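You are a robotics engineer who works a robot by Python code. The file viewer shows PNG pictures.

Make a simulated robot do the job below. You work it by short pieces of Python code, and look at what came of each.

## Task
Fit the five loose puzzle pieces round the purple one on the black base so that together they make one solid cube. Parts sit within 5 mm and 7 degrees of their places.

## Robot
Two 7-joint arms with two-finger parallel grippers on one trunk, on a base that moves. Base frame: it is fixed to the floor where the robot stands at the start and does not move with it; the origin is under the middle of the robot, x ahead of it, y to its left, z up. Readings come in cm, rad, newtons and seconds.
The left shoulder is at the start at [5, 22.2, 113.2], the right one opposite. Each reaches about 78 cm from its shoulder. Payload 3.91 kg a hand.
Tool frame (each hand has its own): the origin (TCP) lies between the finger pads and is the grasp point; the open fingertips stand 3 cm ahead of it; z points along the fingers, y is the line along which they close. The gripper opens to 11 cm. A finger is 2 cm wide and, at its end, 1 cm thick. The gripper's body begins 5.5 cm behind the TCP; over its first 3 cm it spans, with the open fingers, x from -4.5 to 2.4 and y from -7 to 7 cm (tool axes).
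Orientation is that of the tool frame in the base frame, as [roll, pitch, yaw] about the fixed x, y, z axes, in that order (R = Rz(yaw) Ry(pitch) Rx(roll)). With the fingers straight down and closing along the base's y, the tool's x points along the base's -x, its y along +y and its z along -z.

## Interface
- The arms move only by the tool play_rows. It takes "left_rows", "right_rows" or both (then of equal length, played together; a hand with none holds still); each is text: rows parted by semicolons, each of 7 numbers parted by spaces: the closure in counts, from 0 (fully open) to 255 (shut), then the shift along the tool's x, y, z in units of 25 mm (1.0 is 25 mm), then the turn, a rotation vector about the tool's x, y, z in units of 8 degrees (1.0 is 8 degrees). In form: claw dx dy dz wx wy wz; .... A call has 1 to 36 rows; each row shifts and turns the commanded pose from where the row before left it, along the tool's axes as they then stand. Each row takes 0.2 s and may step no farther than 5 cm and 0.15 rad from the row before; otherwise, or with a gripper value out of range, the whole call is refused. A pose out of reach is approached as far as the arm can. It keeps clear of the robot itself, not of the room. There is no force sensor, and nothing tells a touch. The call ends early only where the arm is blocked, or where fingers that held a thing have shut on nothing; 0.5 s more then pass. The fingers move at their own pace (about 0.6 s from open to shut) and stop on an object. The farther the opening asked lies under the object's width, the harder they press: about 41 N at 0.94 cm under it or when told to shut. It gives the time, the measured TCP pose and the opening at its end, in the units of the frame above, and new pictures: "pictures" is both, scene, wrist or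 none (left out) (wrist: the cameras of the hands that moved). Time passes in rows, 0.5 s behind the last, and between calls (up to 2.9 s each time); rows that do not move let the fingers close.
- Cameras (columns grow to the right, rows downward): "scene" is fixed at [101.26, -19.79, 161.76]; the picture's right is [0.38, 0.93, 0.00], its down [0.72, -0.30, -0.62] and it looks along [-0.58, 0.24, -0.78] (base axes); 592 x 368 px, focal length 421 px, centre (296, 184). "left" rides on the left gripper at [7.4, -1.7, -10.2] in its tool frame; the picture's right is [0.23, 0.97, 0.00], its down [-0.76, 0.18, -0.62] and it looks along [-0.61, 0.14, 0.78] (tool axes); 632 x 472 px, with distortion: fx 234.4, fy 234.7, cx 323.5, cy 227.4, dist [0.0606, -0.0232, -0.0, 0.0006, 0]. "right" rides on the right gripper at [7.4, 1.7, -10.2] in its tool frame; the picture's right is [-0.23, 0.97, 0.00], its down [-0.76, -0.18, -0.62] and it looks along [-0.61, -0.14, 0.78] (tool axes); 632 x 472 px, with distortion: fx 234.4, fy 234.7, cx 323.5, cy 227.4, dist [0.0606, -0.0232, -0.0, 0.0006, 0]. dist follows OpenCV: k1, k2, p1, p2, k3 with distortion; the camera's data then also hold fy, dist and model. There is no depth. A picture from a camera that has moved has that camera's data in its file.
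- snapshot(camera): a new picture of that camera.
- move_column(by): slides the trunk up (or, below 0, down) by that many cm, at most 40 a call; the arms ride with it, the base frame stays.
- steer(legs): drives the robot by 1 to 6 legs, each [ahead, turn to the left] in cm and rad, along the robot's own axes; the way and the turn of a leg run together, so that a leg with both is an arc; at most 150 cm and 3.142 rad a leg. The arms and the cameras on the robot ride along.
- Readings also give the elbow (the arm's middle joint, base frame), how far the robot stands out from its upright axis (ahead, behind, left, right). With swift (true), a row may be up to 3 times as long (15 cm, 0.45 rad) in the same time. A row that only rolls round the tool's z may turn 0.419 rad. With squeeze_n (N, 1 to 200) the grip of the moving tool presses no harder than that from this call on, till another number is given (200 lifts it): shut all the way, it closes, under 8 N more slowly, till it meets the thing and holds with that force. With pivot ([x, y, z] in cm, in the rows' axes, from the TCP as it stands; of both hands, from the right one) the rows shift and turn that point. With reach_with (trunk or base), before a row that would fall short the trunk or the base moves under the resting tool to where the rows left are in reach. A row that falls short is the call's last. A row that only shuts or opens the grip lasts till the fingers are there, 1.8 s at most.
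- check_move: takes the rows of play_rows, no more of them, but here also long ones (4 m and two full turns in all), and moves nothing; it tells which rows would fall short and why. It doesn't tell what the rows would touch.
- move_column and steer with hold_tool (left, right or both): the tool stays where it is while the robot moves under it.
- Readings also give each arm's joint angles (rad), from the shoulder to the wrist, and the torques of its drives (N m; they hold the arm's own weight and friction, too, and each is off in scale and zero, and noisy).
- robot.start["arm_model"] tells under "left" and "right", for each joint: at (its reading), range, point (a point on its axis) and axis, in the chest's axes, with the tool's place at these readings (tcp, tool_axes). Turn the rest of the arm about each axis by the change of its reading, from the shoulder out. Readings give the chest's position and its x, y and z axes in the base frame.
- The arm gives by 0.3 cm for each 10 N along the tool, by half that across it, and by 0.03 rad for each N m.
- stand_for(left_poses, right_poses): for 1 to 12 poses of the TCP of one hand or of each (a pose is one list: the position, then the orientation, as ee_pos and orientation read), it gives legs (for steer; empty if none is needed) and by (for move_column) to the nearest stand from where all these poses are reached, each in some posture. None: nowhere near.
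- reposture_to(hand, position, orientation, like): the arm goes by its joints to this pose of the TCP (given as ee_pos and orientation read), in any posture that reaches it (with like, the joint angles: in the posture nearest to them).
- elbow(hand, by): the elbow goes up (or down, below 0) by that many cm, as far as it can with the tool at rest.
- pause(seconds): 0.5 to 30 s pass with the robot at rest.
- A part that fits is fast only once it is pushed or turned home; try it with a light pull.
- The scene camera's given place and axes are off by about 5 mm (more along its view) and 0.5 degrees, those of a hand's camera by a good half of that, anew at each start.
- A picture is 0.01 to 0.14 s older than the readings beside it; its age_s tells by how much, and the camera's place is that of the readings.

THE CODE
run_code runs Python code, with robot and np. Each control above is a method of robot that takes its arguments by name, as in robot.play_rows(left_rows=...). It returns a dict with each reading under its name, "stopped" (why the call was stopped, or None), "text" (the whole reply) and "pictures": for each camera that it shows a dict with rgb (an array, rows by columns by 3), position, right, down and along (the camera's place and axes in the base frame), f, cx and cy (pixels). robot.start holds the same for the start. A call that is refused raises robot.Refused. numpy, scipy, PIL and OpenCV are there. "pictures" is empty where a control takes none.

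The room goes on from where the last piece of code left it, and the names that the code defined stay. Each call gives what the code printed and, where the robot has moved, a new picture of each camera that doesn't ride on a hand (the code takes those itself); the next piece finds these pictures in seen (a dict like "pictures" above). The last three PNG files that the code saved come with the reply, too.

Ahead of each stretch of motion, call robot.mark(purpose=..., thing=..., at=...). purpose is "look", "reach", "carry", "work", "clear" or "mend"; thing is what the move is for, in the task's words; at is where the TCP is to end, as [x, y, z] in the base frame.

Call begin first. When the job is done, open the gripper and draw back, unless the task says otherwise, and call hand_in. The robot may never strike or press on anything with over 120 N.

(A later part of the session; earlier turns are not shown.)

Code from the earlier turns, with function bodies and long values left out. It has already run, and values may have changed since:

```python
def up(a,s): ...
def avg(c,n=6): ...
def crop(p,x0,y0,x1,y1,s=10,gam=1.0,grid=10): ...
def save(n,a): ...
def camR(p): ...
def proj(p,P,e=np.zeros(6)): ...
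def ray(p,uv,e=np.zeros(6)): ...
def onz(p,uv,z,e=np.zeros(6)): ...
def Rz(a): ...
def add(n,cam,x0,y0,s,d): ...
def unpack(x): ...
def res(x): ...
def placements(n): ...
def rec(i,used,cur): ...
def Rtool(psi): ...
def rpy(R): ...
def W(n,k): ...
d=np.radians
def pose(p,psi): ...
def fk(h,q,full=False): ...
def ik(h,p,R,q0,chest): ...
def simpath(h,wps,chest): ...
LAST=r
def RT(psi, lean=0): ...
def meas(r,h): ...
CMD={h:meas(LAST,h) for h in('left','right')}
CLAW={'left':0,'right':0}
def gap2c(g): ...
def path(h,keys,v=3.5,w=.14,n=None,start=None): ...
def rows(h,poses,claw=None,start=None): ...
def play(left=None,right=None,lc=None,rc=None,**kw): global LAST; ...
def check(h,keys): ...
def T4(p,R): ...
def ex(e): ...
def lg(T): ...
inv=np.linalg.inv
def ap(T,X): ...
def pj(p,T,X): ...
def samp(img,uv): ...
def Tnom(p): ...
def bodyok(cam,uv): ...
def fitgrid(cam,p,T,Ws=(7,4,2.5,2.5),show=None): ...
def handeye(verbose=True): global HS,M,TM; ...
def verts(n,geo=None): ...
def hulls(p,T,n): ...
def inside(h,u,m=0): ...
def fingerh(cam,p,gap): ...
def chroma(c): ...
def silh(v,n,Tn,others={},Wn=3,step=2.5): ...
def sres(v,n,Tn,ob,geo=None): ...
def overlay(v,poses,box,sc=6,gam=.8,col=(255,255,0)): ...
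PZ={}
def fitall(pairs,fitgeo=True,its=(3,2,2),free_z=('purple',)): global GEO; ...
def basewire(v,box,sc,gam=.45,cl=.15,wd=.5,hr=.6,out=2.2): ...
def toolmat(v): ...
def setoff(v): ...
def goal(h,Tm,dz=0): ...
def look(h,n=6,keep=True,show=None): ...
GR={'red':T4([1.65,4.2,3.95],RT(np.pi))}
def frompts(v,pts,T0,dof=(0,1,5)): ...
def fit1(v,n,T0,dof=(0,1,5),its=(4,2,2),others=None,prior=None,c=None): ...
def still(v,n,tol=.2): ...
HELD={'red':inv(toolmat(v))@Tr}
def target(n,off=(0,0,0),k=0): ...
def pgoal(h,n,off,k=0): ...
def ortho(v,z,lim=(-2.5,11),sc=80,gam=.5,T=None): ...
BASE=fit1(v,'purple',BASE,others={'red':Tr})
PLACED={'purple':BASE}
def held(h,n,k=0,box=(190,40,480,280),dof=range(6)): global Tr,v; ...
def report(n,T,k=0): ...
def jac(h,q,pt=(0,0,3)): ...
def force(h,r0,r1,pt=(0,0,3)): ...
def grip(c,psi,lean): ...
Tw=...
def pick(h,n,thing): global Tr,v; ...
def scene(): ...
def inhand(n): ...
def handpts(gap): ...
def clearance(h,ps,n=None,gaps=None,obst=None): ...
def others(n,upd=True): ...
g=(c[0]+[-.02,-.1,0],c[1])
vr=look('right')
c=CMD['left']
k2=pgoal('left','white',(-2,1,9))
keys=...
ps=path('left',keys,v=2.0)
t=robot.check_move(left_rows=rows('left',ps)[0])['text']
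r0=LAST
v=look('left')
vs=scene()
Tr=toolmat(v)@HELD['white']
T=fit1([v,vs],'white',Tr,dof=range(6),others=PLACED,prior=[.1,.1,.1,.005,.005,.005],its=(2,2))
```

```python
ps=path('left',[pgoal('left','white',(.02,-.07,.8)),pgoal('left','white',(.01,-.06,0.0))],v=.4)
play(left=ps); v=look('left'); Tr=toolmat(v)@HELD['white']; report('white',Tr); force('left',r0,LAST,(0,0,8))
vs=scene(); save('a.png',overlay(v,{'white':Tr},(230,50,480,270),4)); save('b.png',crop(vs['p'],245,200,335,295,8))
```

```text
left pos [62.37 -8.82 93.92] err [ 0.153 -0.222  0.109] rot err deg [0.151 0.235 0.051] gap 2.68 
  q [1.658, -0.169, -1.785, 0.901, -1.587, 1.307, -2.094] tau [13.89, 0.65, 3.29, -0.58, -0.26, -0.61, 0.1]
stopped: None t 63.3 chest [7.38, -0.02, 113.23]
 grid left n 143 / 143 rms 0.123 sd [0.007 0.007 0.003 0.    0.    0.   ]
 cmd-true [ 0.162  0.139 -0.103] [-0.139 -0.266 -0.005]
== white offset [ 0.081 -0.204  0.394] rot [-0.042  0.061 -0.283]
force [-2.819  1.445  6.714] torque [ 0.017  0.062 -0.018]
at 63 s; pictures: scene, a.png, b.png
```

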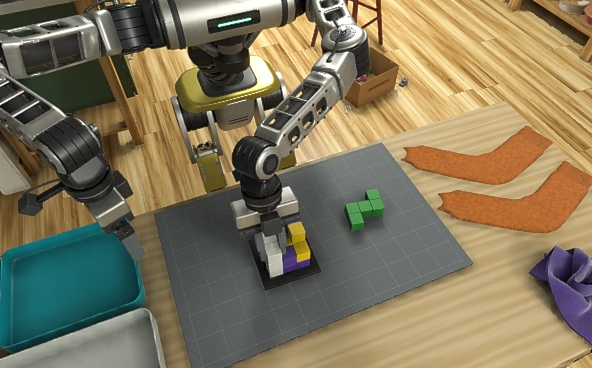

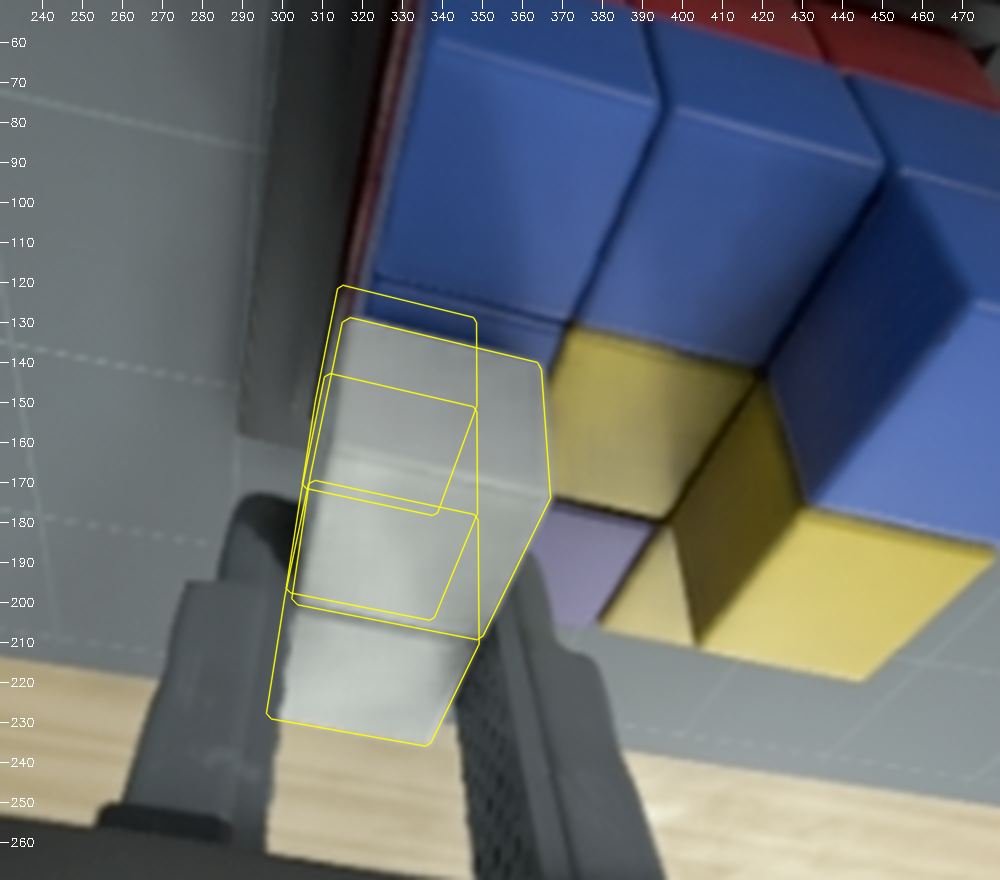

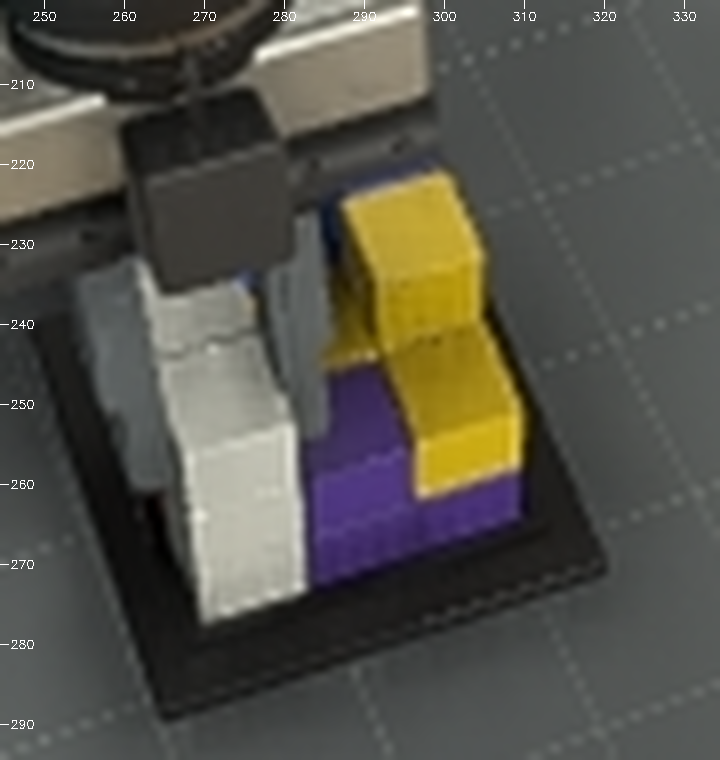

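```python
c=CMD['left']
play(left=[(c[0]+[-.1,.2,.2],c[1]),(c[0]+[-.13,.23,.1],c[1]),(c[0]+[-.13,.23,-.03],c[1])])
v=look('left'); Tr=toolmat(v)@HELD['white']; report('white',Tr); force('left',r0,LAST,(0,0,8))
vs=scene(); save('a.png',overlay(v,{'white':Tr},(230,50,480,270),4)); save('b.png',crop(vs['p'],245,200,335,295,8))
```

```text
left pos [62.27 -8.57 93.67] err [ 0.183 -0.202 -0.111] rot err deg [0.04  0.24  0.021] gap 2.68 
  q [1.655, -0.159, -1.789, 0.922, -1.59, 1.299, -2.086] tau [16.3, 0.74, 4.28, -0.58, -0.42, -0.27, 0.1]
stopped: None t 64.3 chest [7.48, 0.03, 113.29]
 grid left n 144 / 145 rms 0.129 sd [0.008 0.007 0.003 0.    0.    0.   ]
 cmd-true [0.074 0.208 0.208] [-0.012 -0.263  0.027]
== white offset [ 0.033 -0.054  0.053] rot [-0.168  0.053 -0.316]
force [-0.971  0.182  0.991] torque [-0.022  0.11  -0.019]
at 64 s; pictures: scene, a.png, b.png
```

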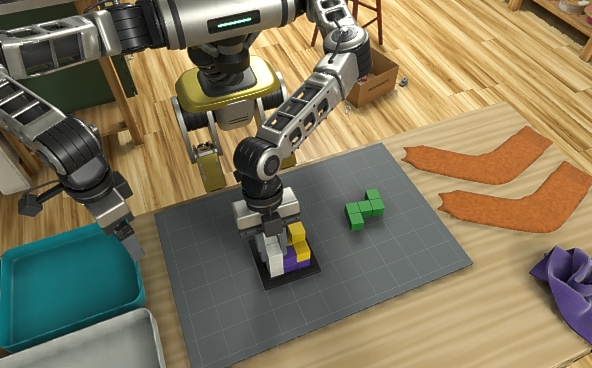

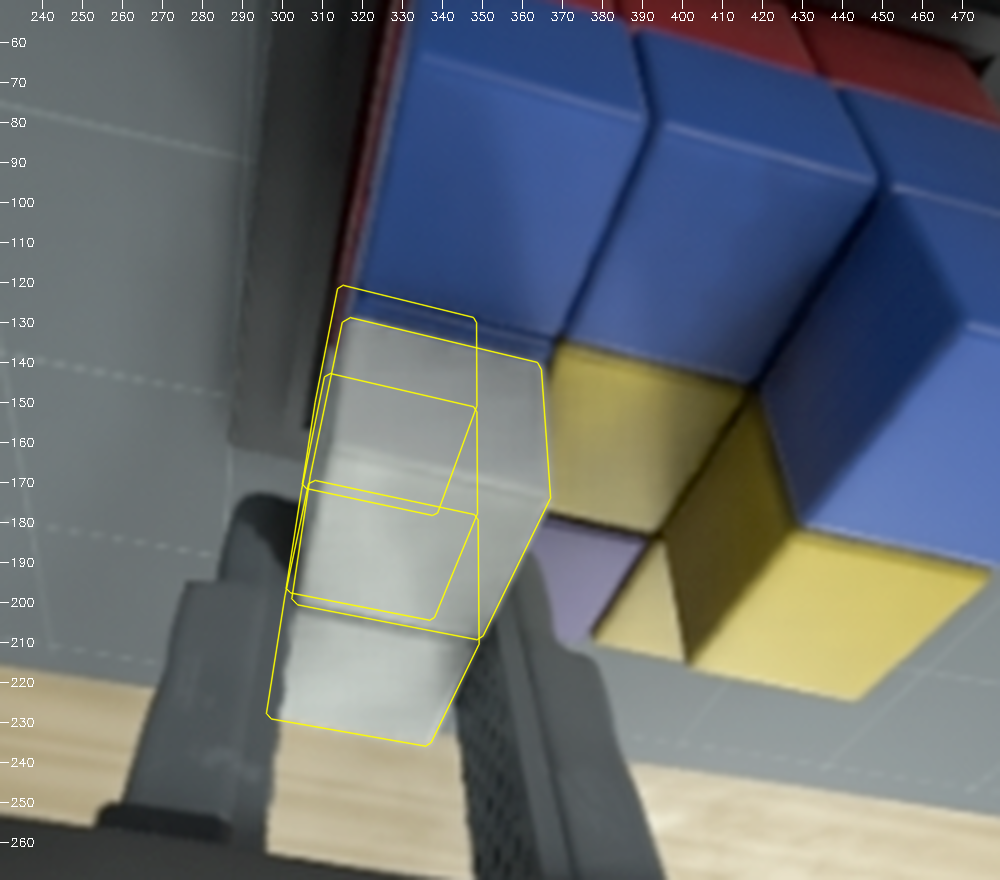

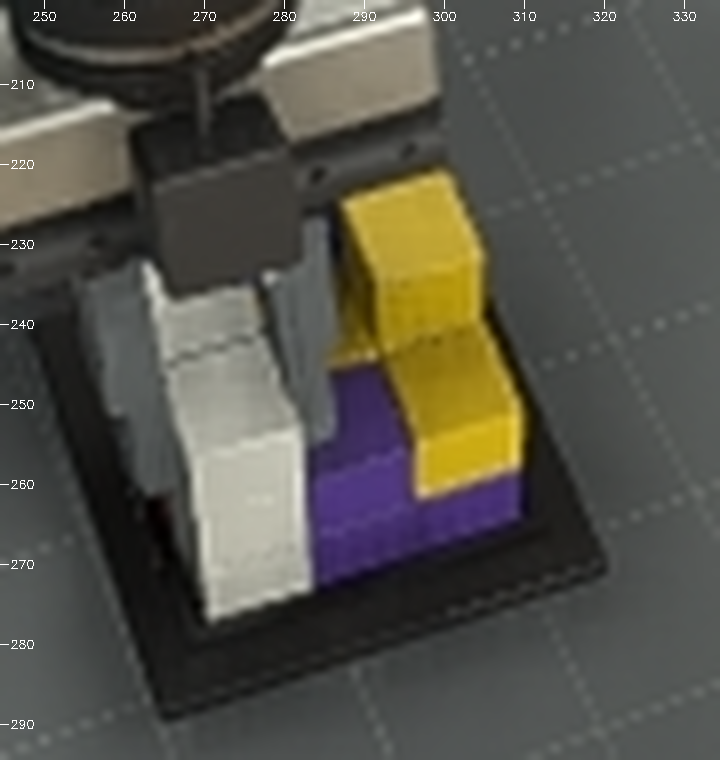

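```python
c=CMD['left']
robot.mark(purpose='clear',thing='white puzzle piece',at=(c[0]+[0,0,5]).tolist())
play(left=[c],lc=gap2c(4.0)); v=look('left'); vs=scene()
T=fit1([v,vs],'white',target('white'),dof=(0,1,2,5),others=PLACED,its=(3,2)); report('white',T); PLACED['white']=PZ['white']=T
GR['green']=T4([4.2,4.2,3.7],RT(0))
gg=goal('left',PZ['green']@GR['green'],dz=4)
ps=path('left',[(c[0]+[-.5,0,5],c[1]),(np.array([59.5,2,100.]),RT(d(-6),d(8))),(gg[0]+[0,-.5,5],gg[1]),gg],v=2.2)
cl=[CLAW['left']]*5+[0]*(len(ps)-5)
t=robot.check_move(left_rows=rows('left',ps)[0])['text']; print(len(ps),t)
assert 'every row' in t and clearance('left',ps,gaps=[11*(1-x/255) for x in cl]).min()>.3
robot.mark(purpose='reach',thing='green puzzle piece',at=(gg[0]-[0,0,4]).tolist())
play(left=ps,lc=cl); v=look('left'); vs=scene()
PZ['green']=fit1(v,'green',PZ['green'])
for n in ('red','yellow','blue','white'):
    T=fit1([v,vs],n,PLACED[n],others=PLACED,its=(3,2))
    if T is not None: report(n,T)
save('a.png',overlay(v,PZ,(0,0,480,270),3)); save('b.png',crop(vs['p'],245,200,335,295,8))
```

```text
left pos [62.28 -8.55 93.65] err [ 0.193 -0.182 -0.131] rot err deg [0.04  0.24  0.021] gap 3.98 
  q [1.655, -0.159, -1.789, 0.922, -1.592, 1.299, -2.086] tau [16.52, 0.48, 4.49, -0.57, -0.16, -0.18, 0.06]
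stopped: None t 64.8 chest [7.48, 0.03, 113.29]
 grid left n 140 / 140 rms 0.118 sd [0.007 0.007 0.003 0.    0.    0.   ]
 cmd-true [0.064 0.192 0.228] [-0.016 -0.244  0.011]
 fit white n 68 rms 0.15 d [ 0.015 -0.012  0.056] [ 0.     0.    -0.208] sd [0.006 0.003 0.006] [0.    0.    0.061]
== white offset [-0.015  0.012  0.056] rot [ 0.     0.    -0.208]
18 every row is in reach
clear [0.6 0.6 2.3 2.9 3.3 3.6 3.7 3.9 3.9 3.7 4.4 5.9 7.5 7.5 6.5 4.6 3.  2.3]
left pos [57.21 14.99 91.2 ] err [ 0.261 -0.152 -0.275] rot err deg [0.207 0.148 0.008] gap 11.0 
  q [1.67, 0.56, -1.817, 1.511, -1.477, 1.388, -2.405] tau [15.13, -0.1, 5.68, 0.05, -0.03, -0.12, 0.09]
stopped: None t 68.9 chest [7.48, 0.03, 113.29]
 grid left n 100 / 100 rms 0.142 sd [0.011 0.01  0.005 0.001 0.    0.   ]
 cmd-true [-0.048  0.105  0.233] [-0.275 -0.3    0.05 ]
 fit green n 110 rms 0.22 d [-0.012  0.01   0.   ] [0.    0.    0.108] sd [0.003 0.003 0.   ] [0.    0.    0.052]
 fit red n 41 rms 0.11 d [ 0.055 -0.241  0.   ] [ 0.     0.    -0.032] sd [0.003 0.003 0.   ] [0.    0.    0.064]
== red offset [-0.    -0.291  0.   ] rot [ 0.     0.    -0.312]
 fit yellow n 28 rms 0.08 d [0.066 0.015 0.   ] [ 0.     0.    -0.453] sd [0.005 0.005 0.   ] [0.    0.    0.132]
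== yellow offset [-0.094  0.097  0.   ] rot [ 0.     0.    -0.669]
 fit blue n 61 rms 0.21 d [-0.026 -0.028  0.   ] [ 0.   0.  -0.2] sd [0.005 0.007 0.   ] [0.    0.    0.156]
== blue offset [-0.106  0.131 -0.032] rot [ 0.     0.    -0.777]
 fit white n 23 rms 0.15 d [-0.036 -0.074  0.   ] [ 0.     0.    -0.751] sd [0.013 0.011 0.   ] [0.   0.   0.33]
== white offset [0.021 0.086 0.056] rot [ 0.     0.    -0.959]
at 69 s; pictures: scene, a.png, b.png
```

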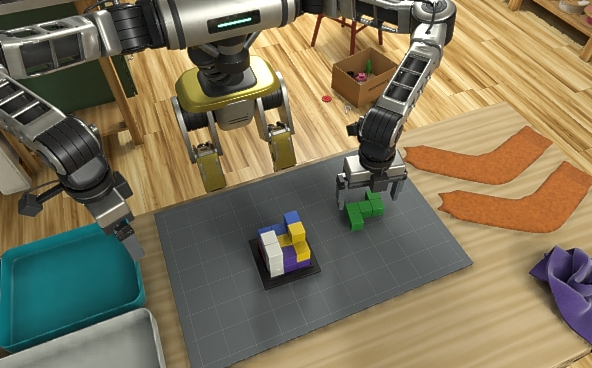

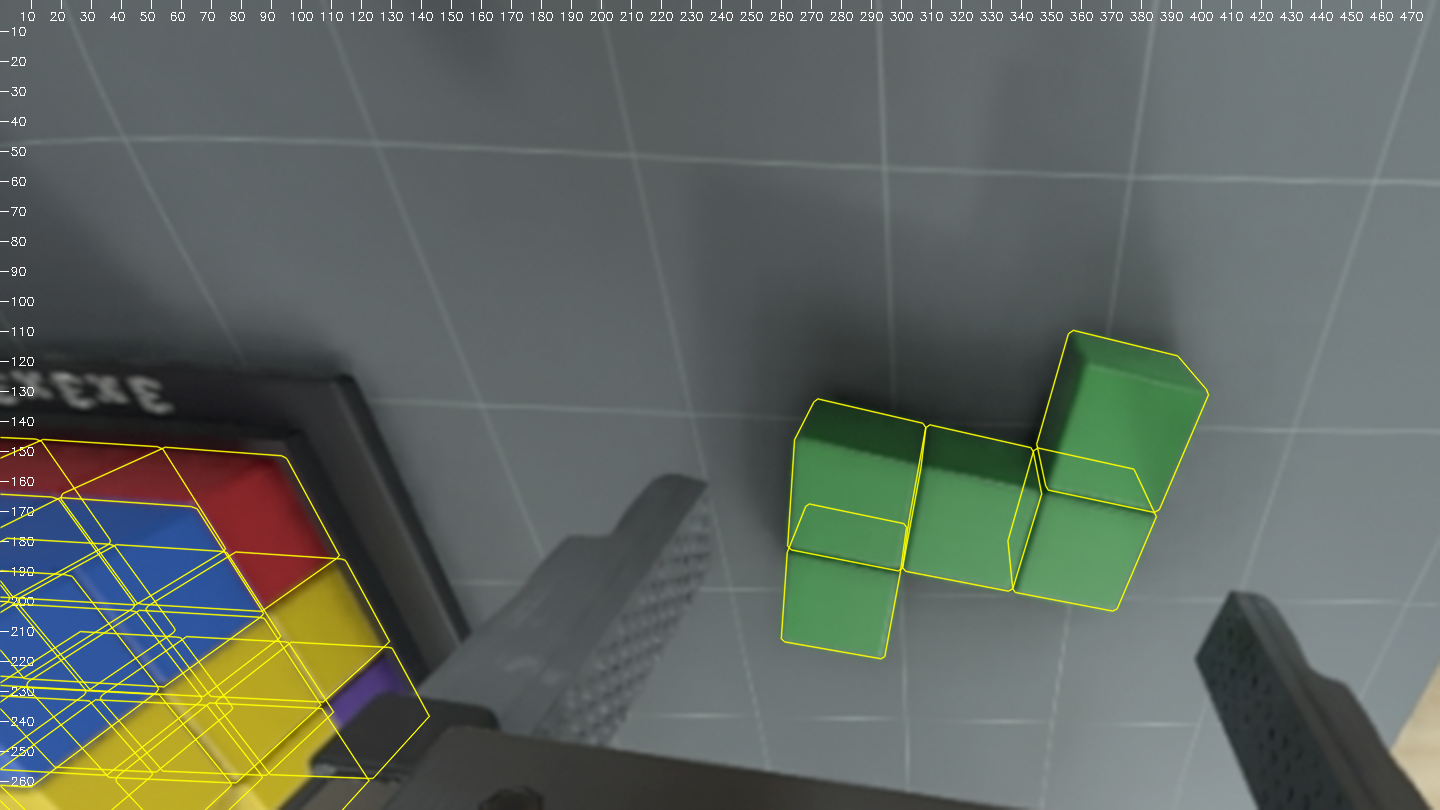

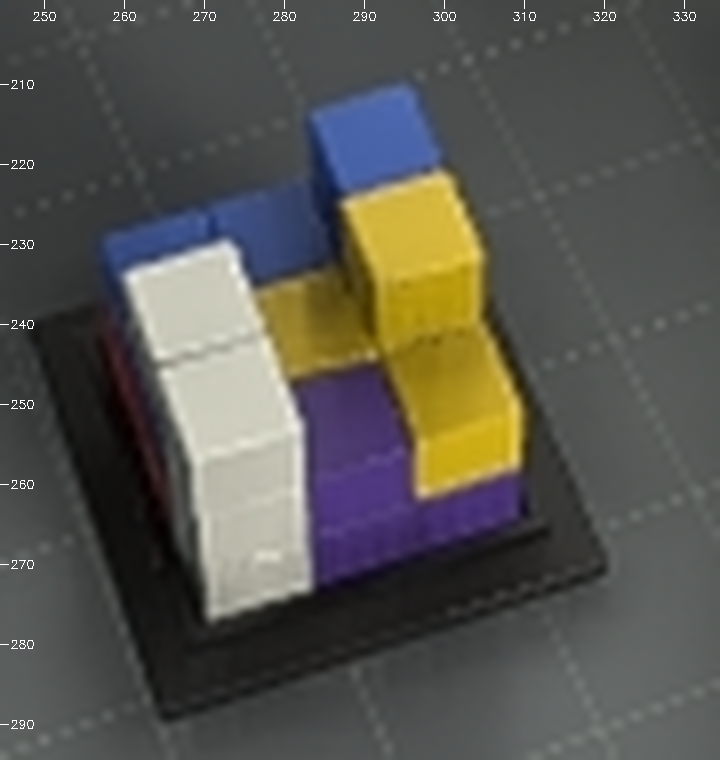

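```python
VS_PRE=vs
if pick('left','green','green puzzle piece') and 8<LAST['left_finger_gap']<8.5:
    kg=[k for k in(0,1) if lg(inv(BASE)@target('green',k=k))[5]>0][0]
    c=CMD['left']; k2=pgoal('left','green',(-1,9,6),kg)
    keys=[(c[0]+[0,-.5,6.5],Rz(d(12))@c[1]),(k2[0],Rz(d(-40))@k2[1]),pgoal('left','green',(0,.3,5.5),kg),pgoal('left','green',(-.04,.03,3.8),kg)]
    ps=path('left',keys,v=2.0); t=robot.check_move(left_rows=rows('left',ps)[0])['text']; print(len(ps),t)
    assert 'every row' in t and clearance('left',ps,'green').min()>.6
    robot.mark(purpose='carry',thing='green puzzle piece',at=pgoal('left','green',(0,0,0),kg)[0].tolist())
    play(left=ps); r0=LAST; held('left','green',kg); inhand('green'); others('green')
    vs=scene(); save('a.png',overlay(v,{'green':Tr,'white':PLACED['white'],'yellow':PLACED['yellow'],'blue':PLACED['blue']},(220,60,440,270),6,.6)); save('b.png',crop(v['p'],220,60,440,270,6,.6))
```

```text
grid left n 100 / 100 rms 0.138 sd [0.01  0.01  0.005 0.001 0.    0.   ]
 cmd-true [-0.047  0.105  0.233] [-0.275 -0.299  0.049]
 fit green n 111 rms 0.19 d [ 0. -0.  0.] [0.    0.    0.008] sd [0.003 0.002 0.   ] [0.    0.    0.044]
left pos [56.92 14.95 87.35] err [ 0.093 -0.117 -0.179] rot err deg [-0.094  0.079 -0.254] gap 11.0 
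  q [1.599, 0.56, -1.84, 1.51, -1.531, 1.312, -2.395] tau [15.25, -0.63, 5.61, 0.26, -0.01, -0.11, 0.1]
stopped: None t 70.3 chest [7.48, 0.03, 113.29]
 grid left n 67 / 67 rms 0.120 sd [0.006 0.008 0.003 0.001 0.    0.   ]
 cmd-true [0.177 0.076 0.152] [ 0.024 -0.104  0.151]
grip err [ 0.226 -0.014 -0.132] [ 0.256 -0.249  0.102]
 fit green n 129 rms 0.19 d [ 0.001 -0.004  0.   ] [ 0.    0.   -0.03] sd [0.002 0.002 0.   ] [0.    0.    0.042]
left pos [56.92 14.95 87.35] err [ 0.093 -0.117 -0.179] rot err deg [-0.038  0.068 -0.254] gap 8.21 
  q [1.599, 0.56, -1.841, 1.511, -1.531, 1.312, -2.393] tau [15.26, -0.26, 5.77, 0.09, 0.13, -0.01, 0.01]
stopped: None t 71.4 chest [7.48, 0.03, 113.29]
 grid left n 71 / 71 rms 0.127 sd [0.006 0.008 0.003 0.001 0.    0.   ]
 cmd-true [0.182 0.094 0.161] [-0.033 -0.068  0.163]
 fit green n 97 rms 0.06 d [ 0.017 -0.01  -0.02 ] [0.405 0.031 0.151] sd [0.001 0.001 0.002] [0.04  0.037 0.02 ]
in hand [-0.246  0.008  0.143] [-0.599  0.304 -0.265]
18 every row is in reach
clear [ 8.7  9.1 10.   9.8  9.4  8.7  7.5  6.1  5.   4.   3.4  3.2  3.1  3.1  2.9  2.7  1.8  0.9]
left pos [60.69 -5.83 97.71] err [ 0.185 -0.026 -0.048] rot err deg [ 0.078  0.229 -0.06 ] gap 8.21 
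  q [1.735, -0.166, -1.792, 0.764, -1.292, 1.52, -0.71] tau [16.76, 0.28, 3.98, -1.36, 0.0, -0.14, -0.02]
stopped: None t 75.5 chest [7.48, 0.04, 113.3]
 grid left n 125 / 126 rms 0.144 sd [0.011 0.011 0.006 0.    0.    0.   ]
 cmd-true [-0.114  0.102  0.079] [-0.206 -0.213  0.006]
 fit green n 119 rms 0.10 d [-0.005 -0.004 -0.007] [ 0.041 -0.405 -0.369] sd [0.002 0.002 0.003] [0.067 0.069 0.032]
== green offset [0.253 0.036 3.875] rot [ 0.572  0.194 -0.212]
in hand [-0.224  0.002  0.151] [-0.64  -0.099  0.106]
purple NOT FOUND
red NOT FOUND
yellow NOT FOUND
 fit blue n 30 rms 0.08 d [ 0.034 -0.017  0.   ] [0.    0.    0.183] sd [0.001 0.004 0.   ] [0.    0.    0.045]
== blue offset [-0.094  0.071 -0.032] rot [ 0.     0.    -0.394]
 fit white n 83 rms 0.28 d [-0.08   0.014  0.   ] [0.    0.    0.142] sd [0.004 0.004 0.   ] [0.    0.    0.132]
== white offset [ 0.064 -0.003  0.056] rot [ 0.     0.    -0.066]
at 75 s; pictures: scene, a.png, b.png
```

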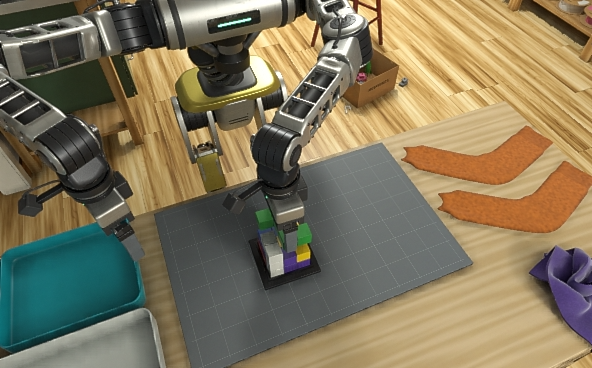

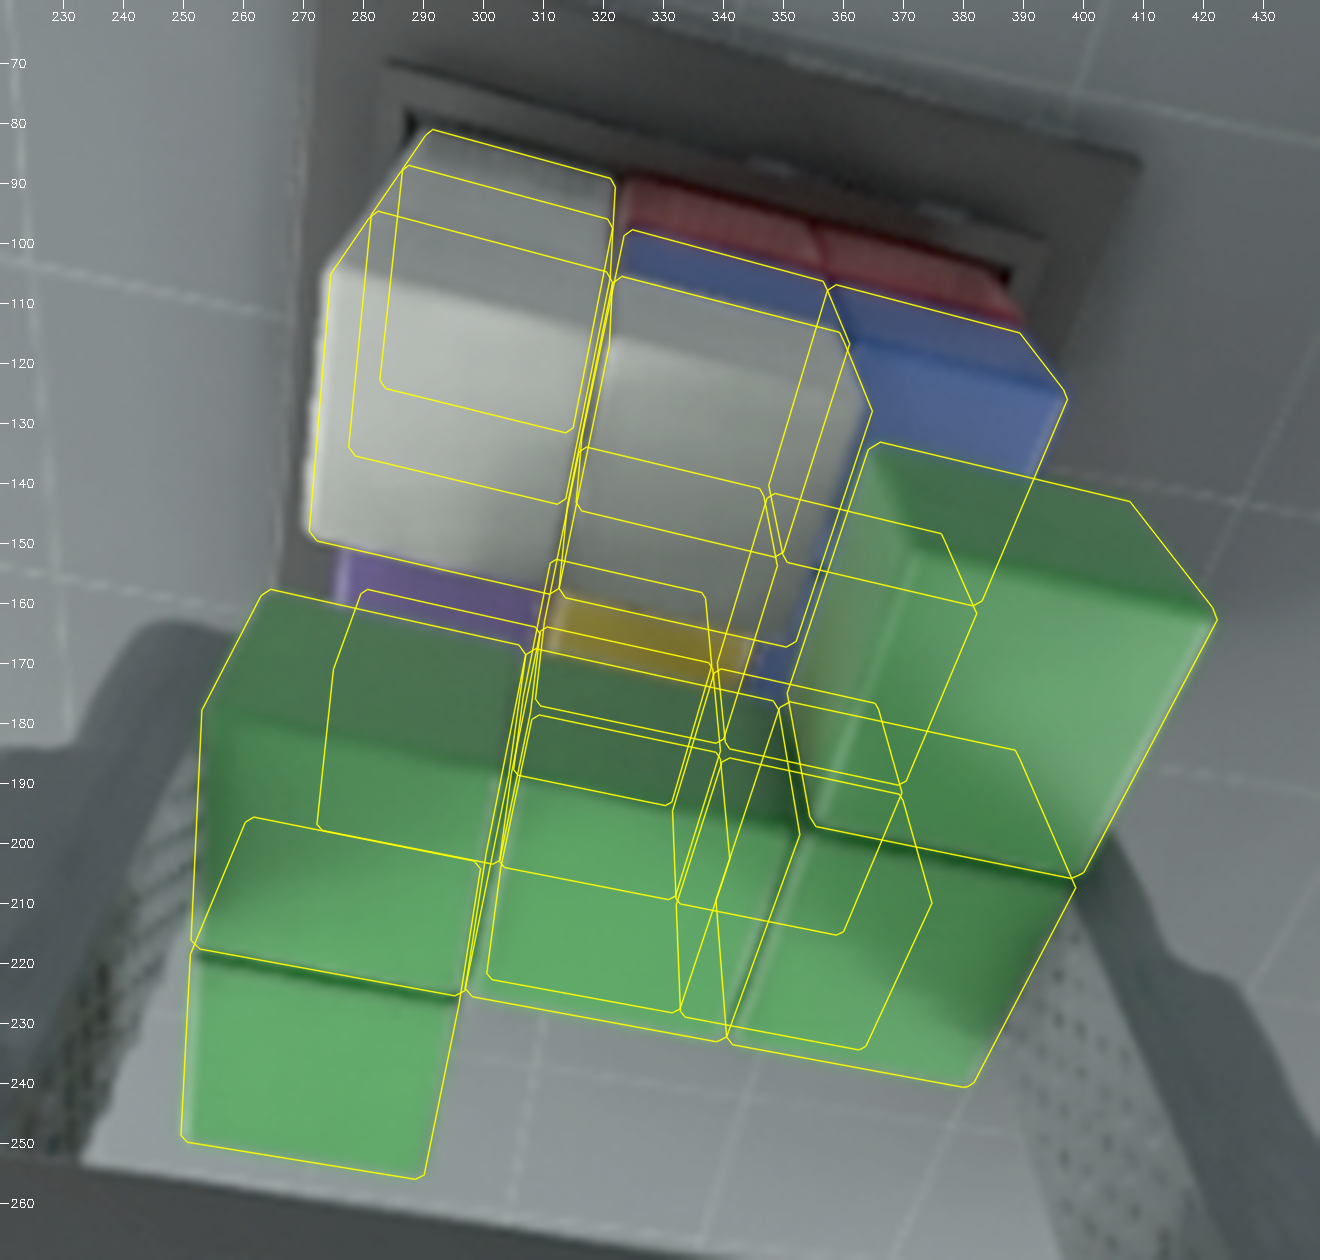

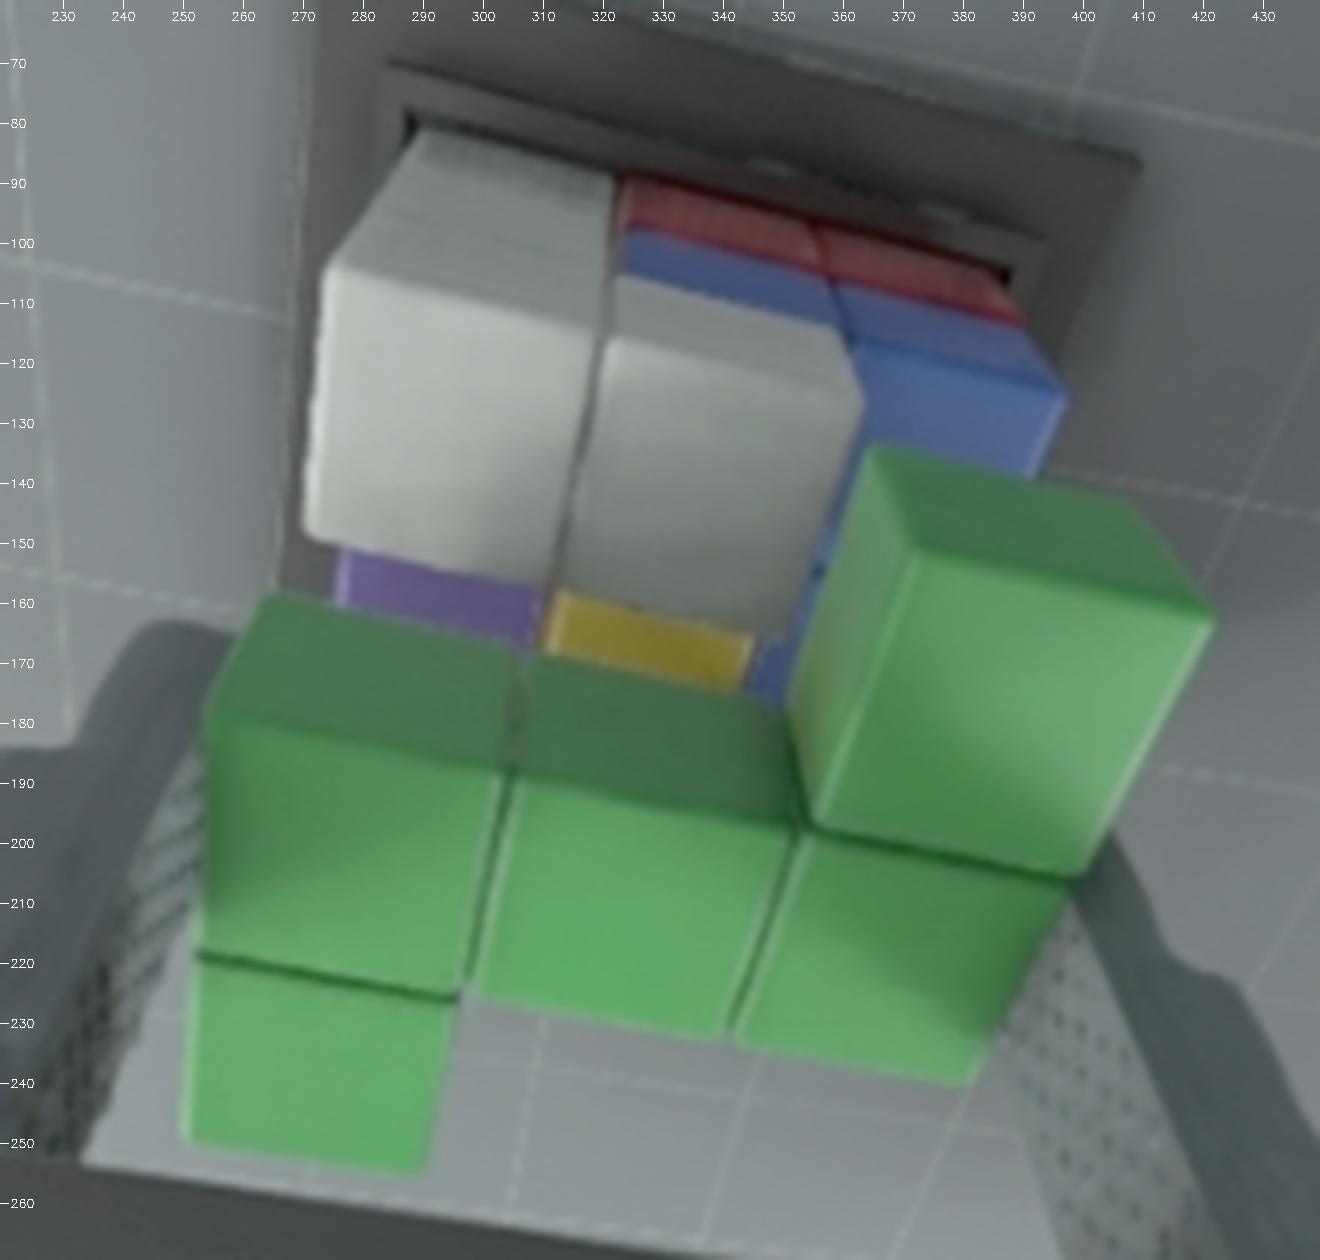

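```python
play(left=path('left',[pgoal('left','green',(-.015,.035,3.05),kg)],v=.45)); r0=LAST; held('left','green',kg)
```

```text
left pos [60.35 -5.99 96.74] err [ 0.119 -0.222 -0.195] rot err deg [0.016 0.139 0.243] gap 8.21 
  q [1.724, -0.145, -1.796, 0.813, -1.299, 1.487, -0.677] tau [16.59, 0.96, 4.06, -0.84, -0.04, -0.18, 0.08]
stopped: None t 76.7 chest [7.48, 0.03, 113.3]
 grid left n 119 / 123 rms 0.140 sd [0.01  0.011 0.005 0.    0.    0.   ]
 cmd-true [-0.075  0.241  0.172] [-0.075 -0.129 -0.174]
 fit green n 111 rms 0.13 d [ 0.002 -0.    -0.003] [-0.057  0.027  0.023] sd [0.003 0.002 0.004] [0.089 0.095 0.045]
== green offset [-0.045 -0.108  2.954] rot [-0.154 -0.147  0.204]
at 77 s; pictures: scene, a.png
```

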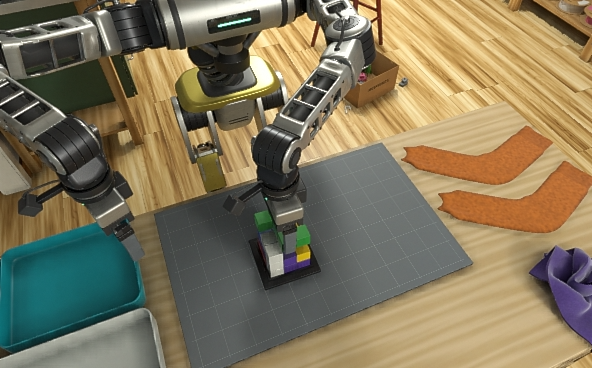

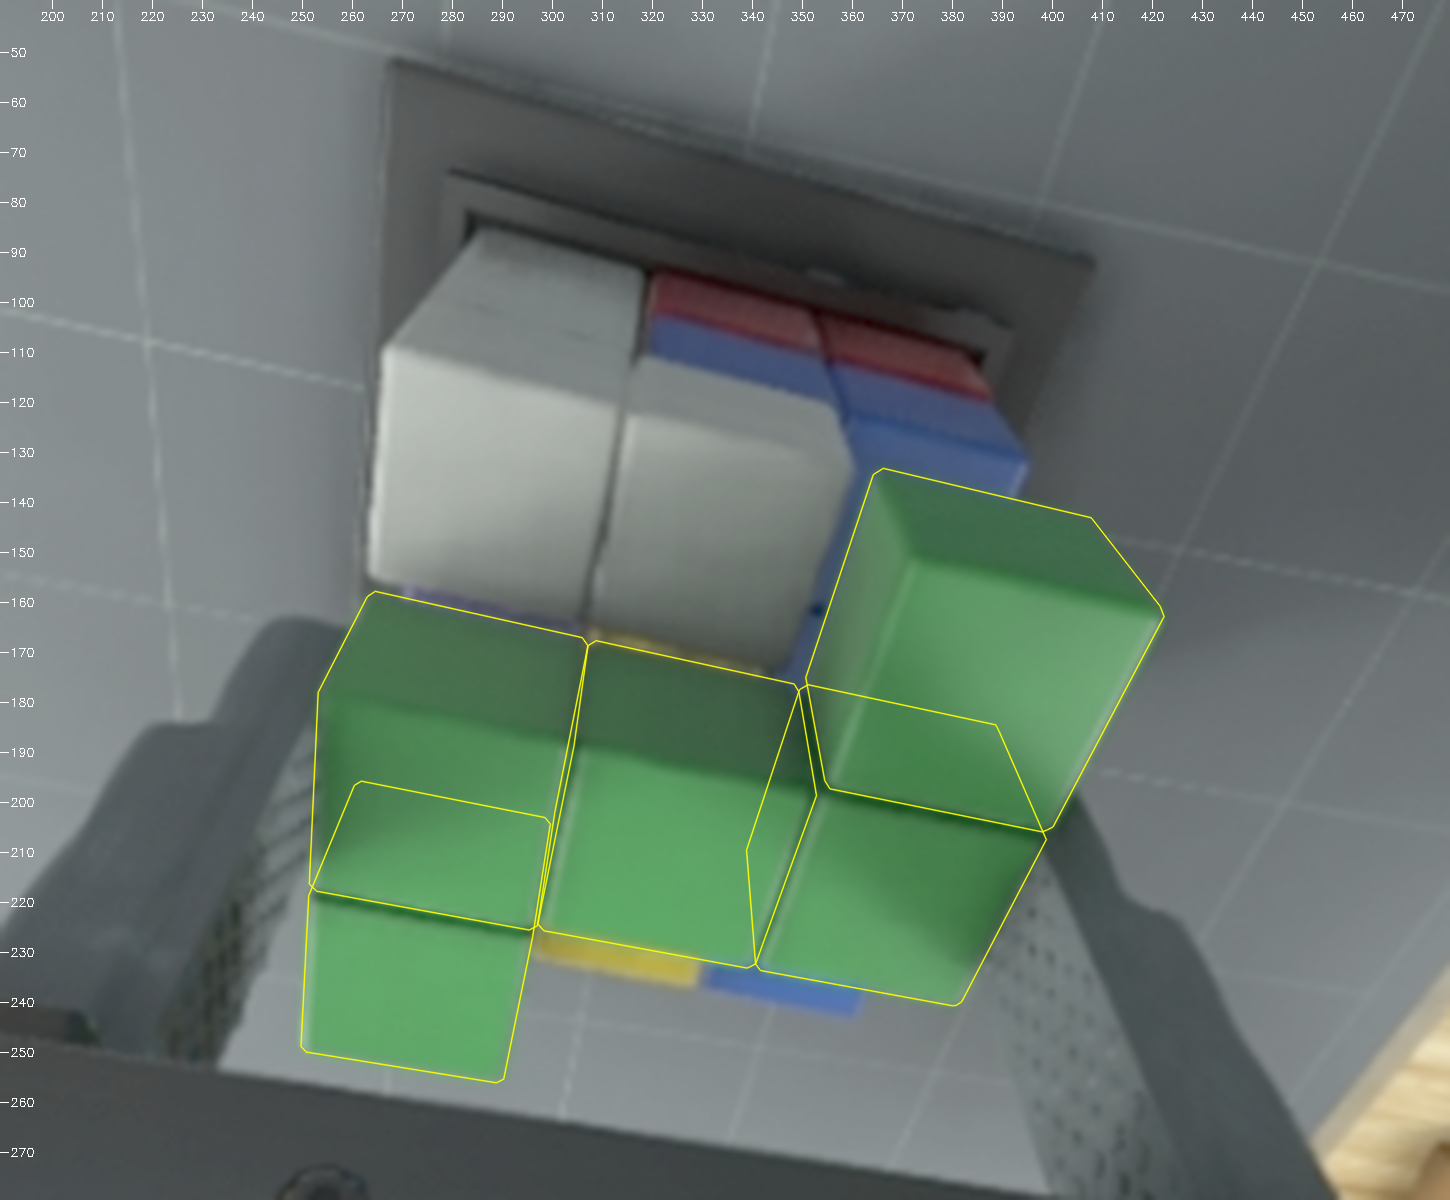

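```python
c=CMD['left']
play(left=[(c[0]+[.03,.14,-.03],c[1])]+[(c[0]+[.03,.14,-z],c[1]) for z in(.2,.45,.7)]); held('left','green',kg); force('left',r0,LAST); others('green')
```

```text
left pos [60.28 -5.67 96.07] err [ 0.019 -0.042 -0.165] rot err deg [0.016 0.139 0.243] gap 8.21 
  q [1.714, -0.138, -1.801, 0.822, -1.304, 1.477, -0.675] tau [16.72, 0.24, 4.35, -1.21, 0.03, 0.0, 0.03]
stopped: None t 77.8 chest [7.49, 0.03, 113.3]
 grid left n 124 / 126 rms 0.131 sd [0.009 0.01  0.004 0.    0.    0.   ]
 cmd-true [-0.126  0.139  0.108] [-0.058 -0.13  -0.2  ]
 fit green n 89 rms 0.09 d [-0.001 -0.01   0.001] [-0.258  0.32  -0.023] sd [0.002 0.002 0.002] [0.065 0.076 0.031]
== green offset [0.035 0.135 2.318] rot [-0.491 -0.405  0.207]
force [ 0.575 -0.186 -1.27 ] torque [-0.042 -0.033  0.036]
purple NOT FOUND
red NOT FOUND
yellow NOT FOUND
 fit blue n 43 rms 0.06 d [0.038 0.021 0.   ] [0.    0.    0.134] sd [0.001 0.002 0.   ] [0.    0.    0.024]
== blue offset [-0.057  0.066 -0.032] rot [ 0.     0.    -0.444]
 fit white n 82 rms 0.29 d [-0.07   0.028  0.   ] [ 0.     0.    -0.136] sd [0.004 0.005 0.   ] [0.    0.    0.132]
== white offset [ 0.055 -0.017  0.056] rot [ 0.     0.    -0.344]
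at 78 s; pictures: scene, a.png
```

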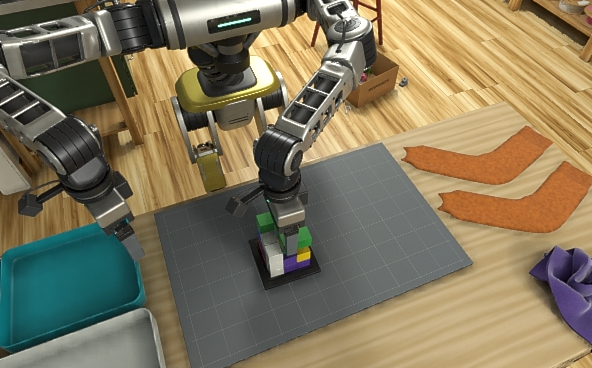

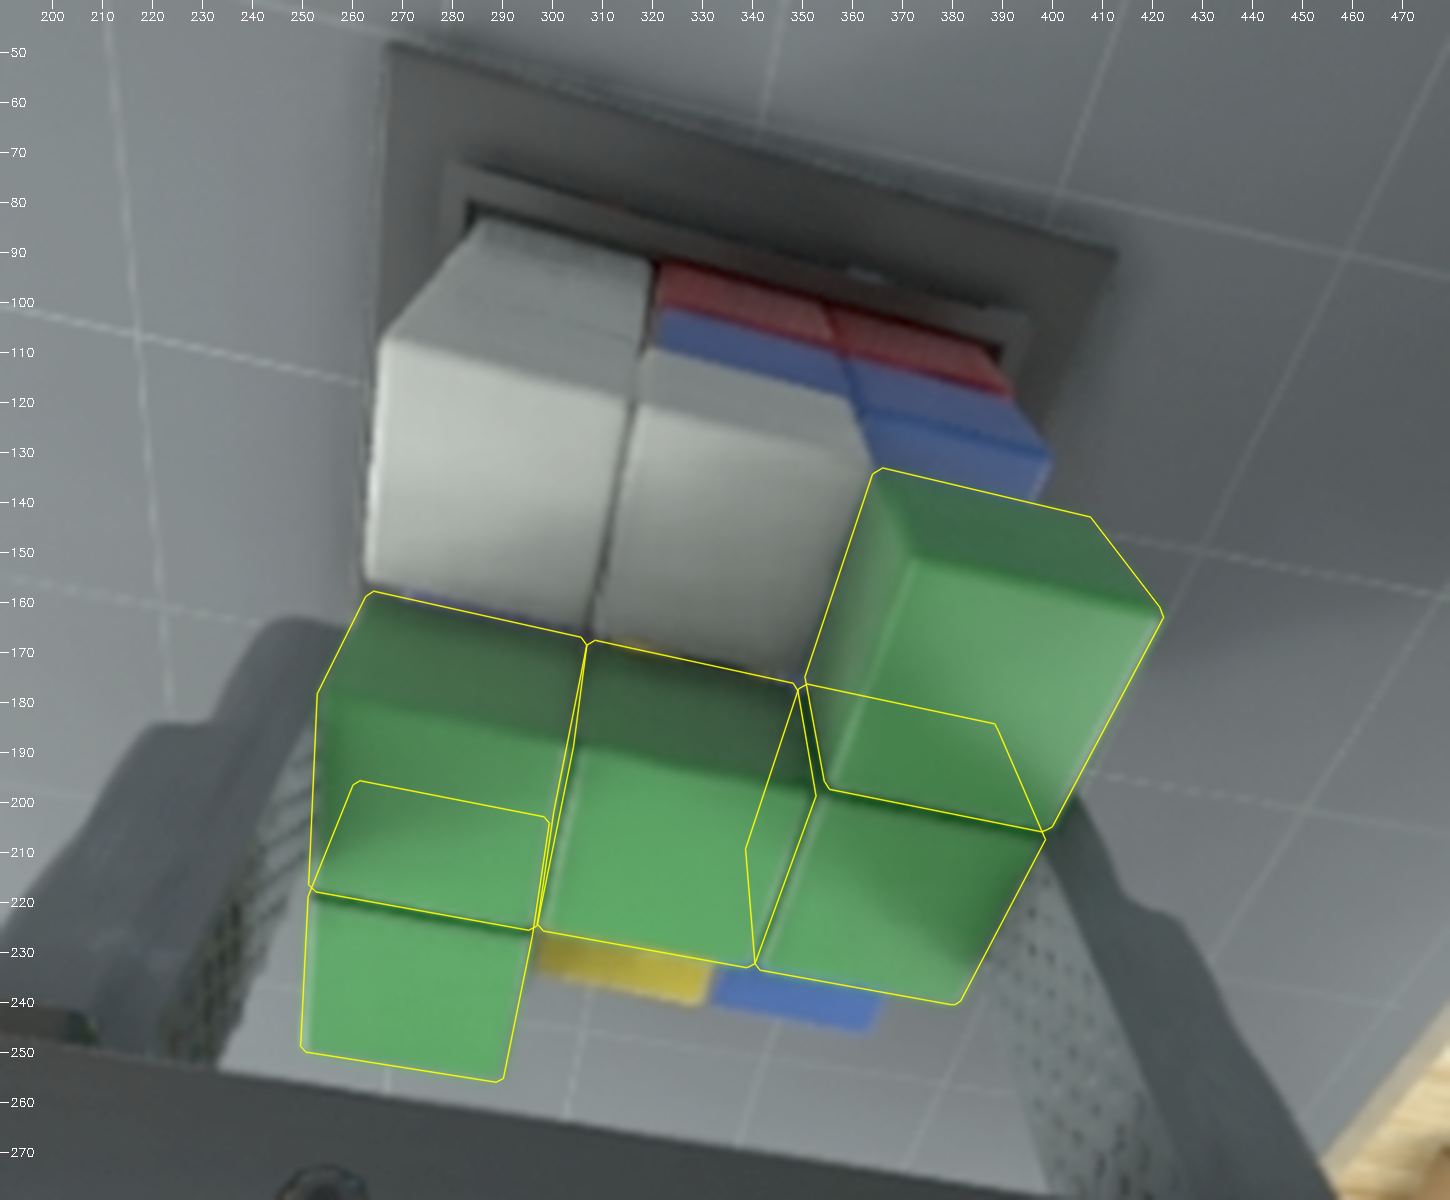

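```python
c=CMD['left']
play(left=path('left',[(c[0]+[-.03,-.05,-.8],c[1]),(c[0]+[-.04,-.06,-2.38],c[1])],v=.7)); held('left','green',kg); force('left',r0,LAST); others('green')
```

```text
left pos [60.45 -5.82 93.77] err [ 0.229 -0.132 -0.085] rot err deg [0.016 0.139 0.243] gap 8.21 
  q [1.672, -0.143, -1.819, 0.82, -1.325, 1.438, -0.672] tau [16.33, 0.78, 4.03, -0.81, 0.03, -0.04, 0.03]
stopped: None t 79.4 chest [7.47, 0.03, 113.31]
 grid left n 108 / 108 rms 0.102 sd [0.006 0.006 0.003 0.    0.    0.   ]
 cmd-true [-0.111  0.205  0.112] [-0.04  -0.109 -0.189]
 fit green n 84 rms 0.10 d [-0.002 -0.02   0.078] [1.571 0.504 0.805] sd [0.002 0.002 0.003] [0.075 0.092 0.033]
== green offset [0.007 0.004 0.013] rot [-1.017  1.147  0.991]
force [ 0.559 -0.3    0.04 ] torque [-0.    -0.016  0.04 ]
purple NOT FOUND
red NOT FOUND
yellow NOT FOUND
 fit blue n 40 rms 0.08 d [0.033 0.025 0.   ] [0.    0.    0.252] sd [0.001 0.003 0.   ] [0.    0.    0.037]
== blue offset [-0.053  0.071 -0.032] rot [ 0.     0.    -0.325]
 fit white n 88 rms 0.20 d [-0.047  0.018  0.   ] [0.    0.    0.459] sd [0.002 0.003 0.   ] [0.    0.    0.079]
== white offset [ 0.032 -0.007  0.056] rot [0.    0.    0.251]
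at 79 s; pictures: scene, a.png
```

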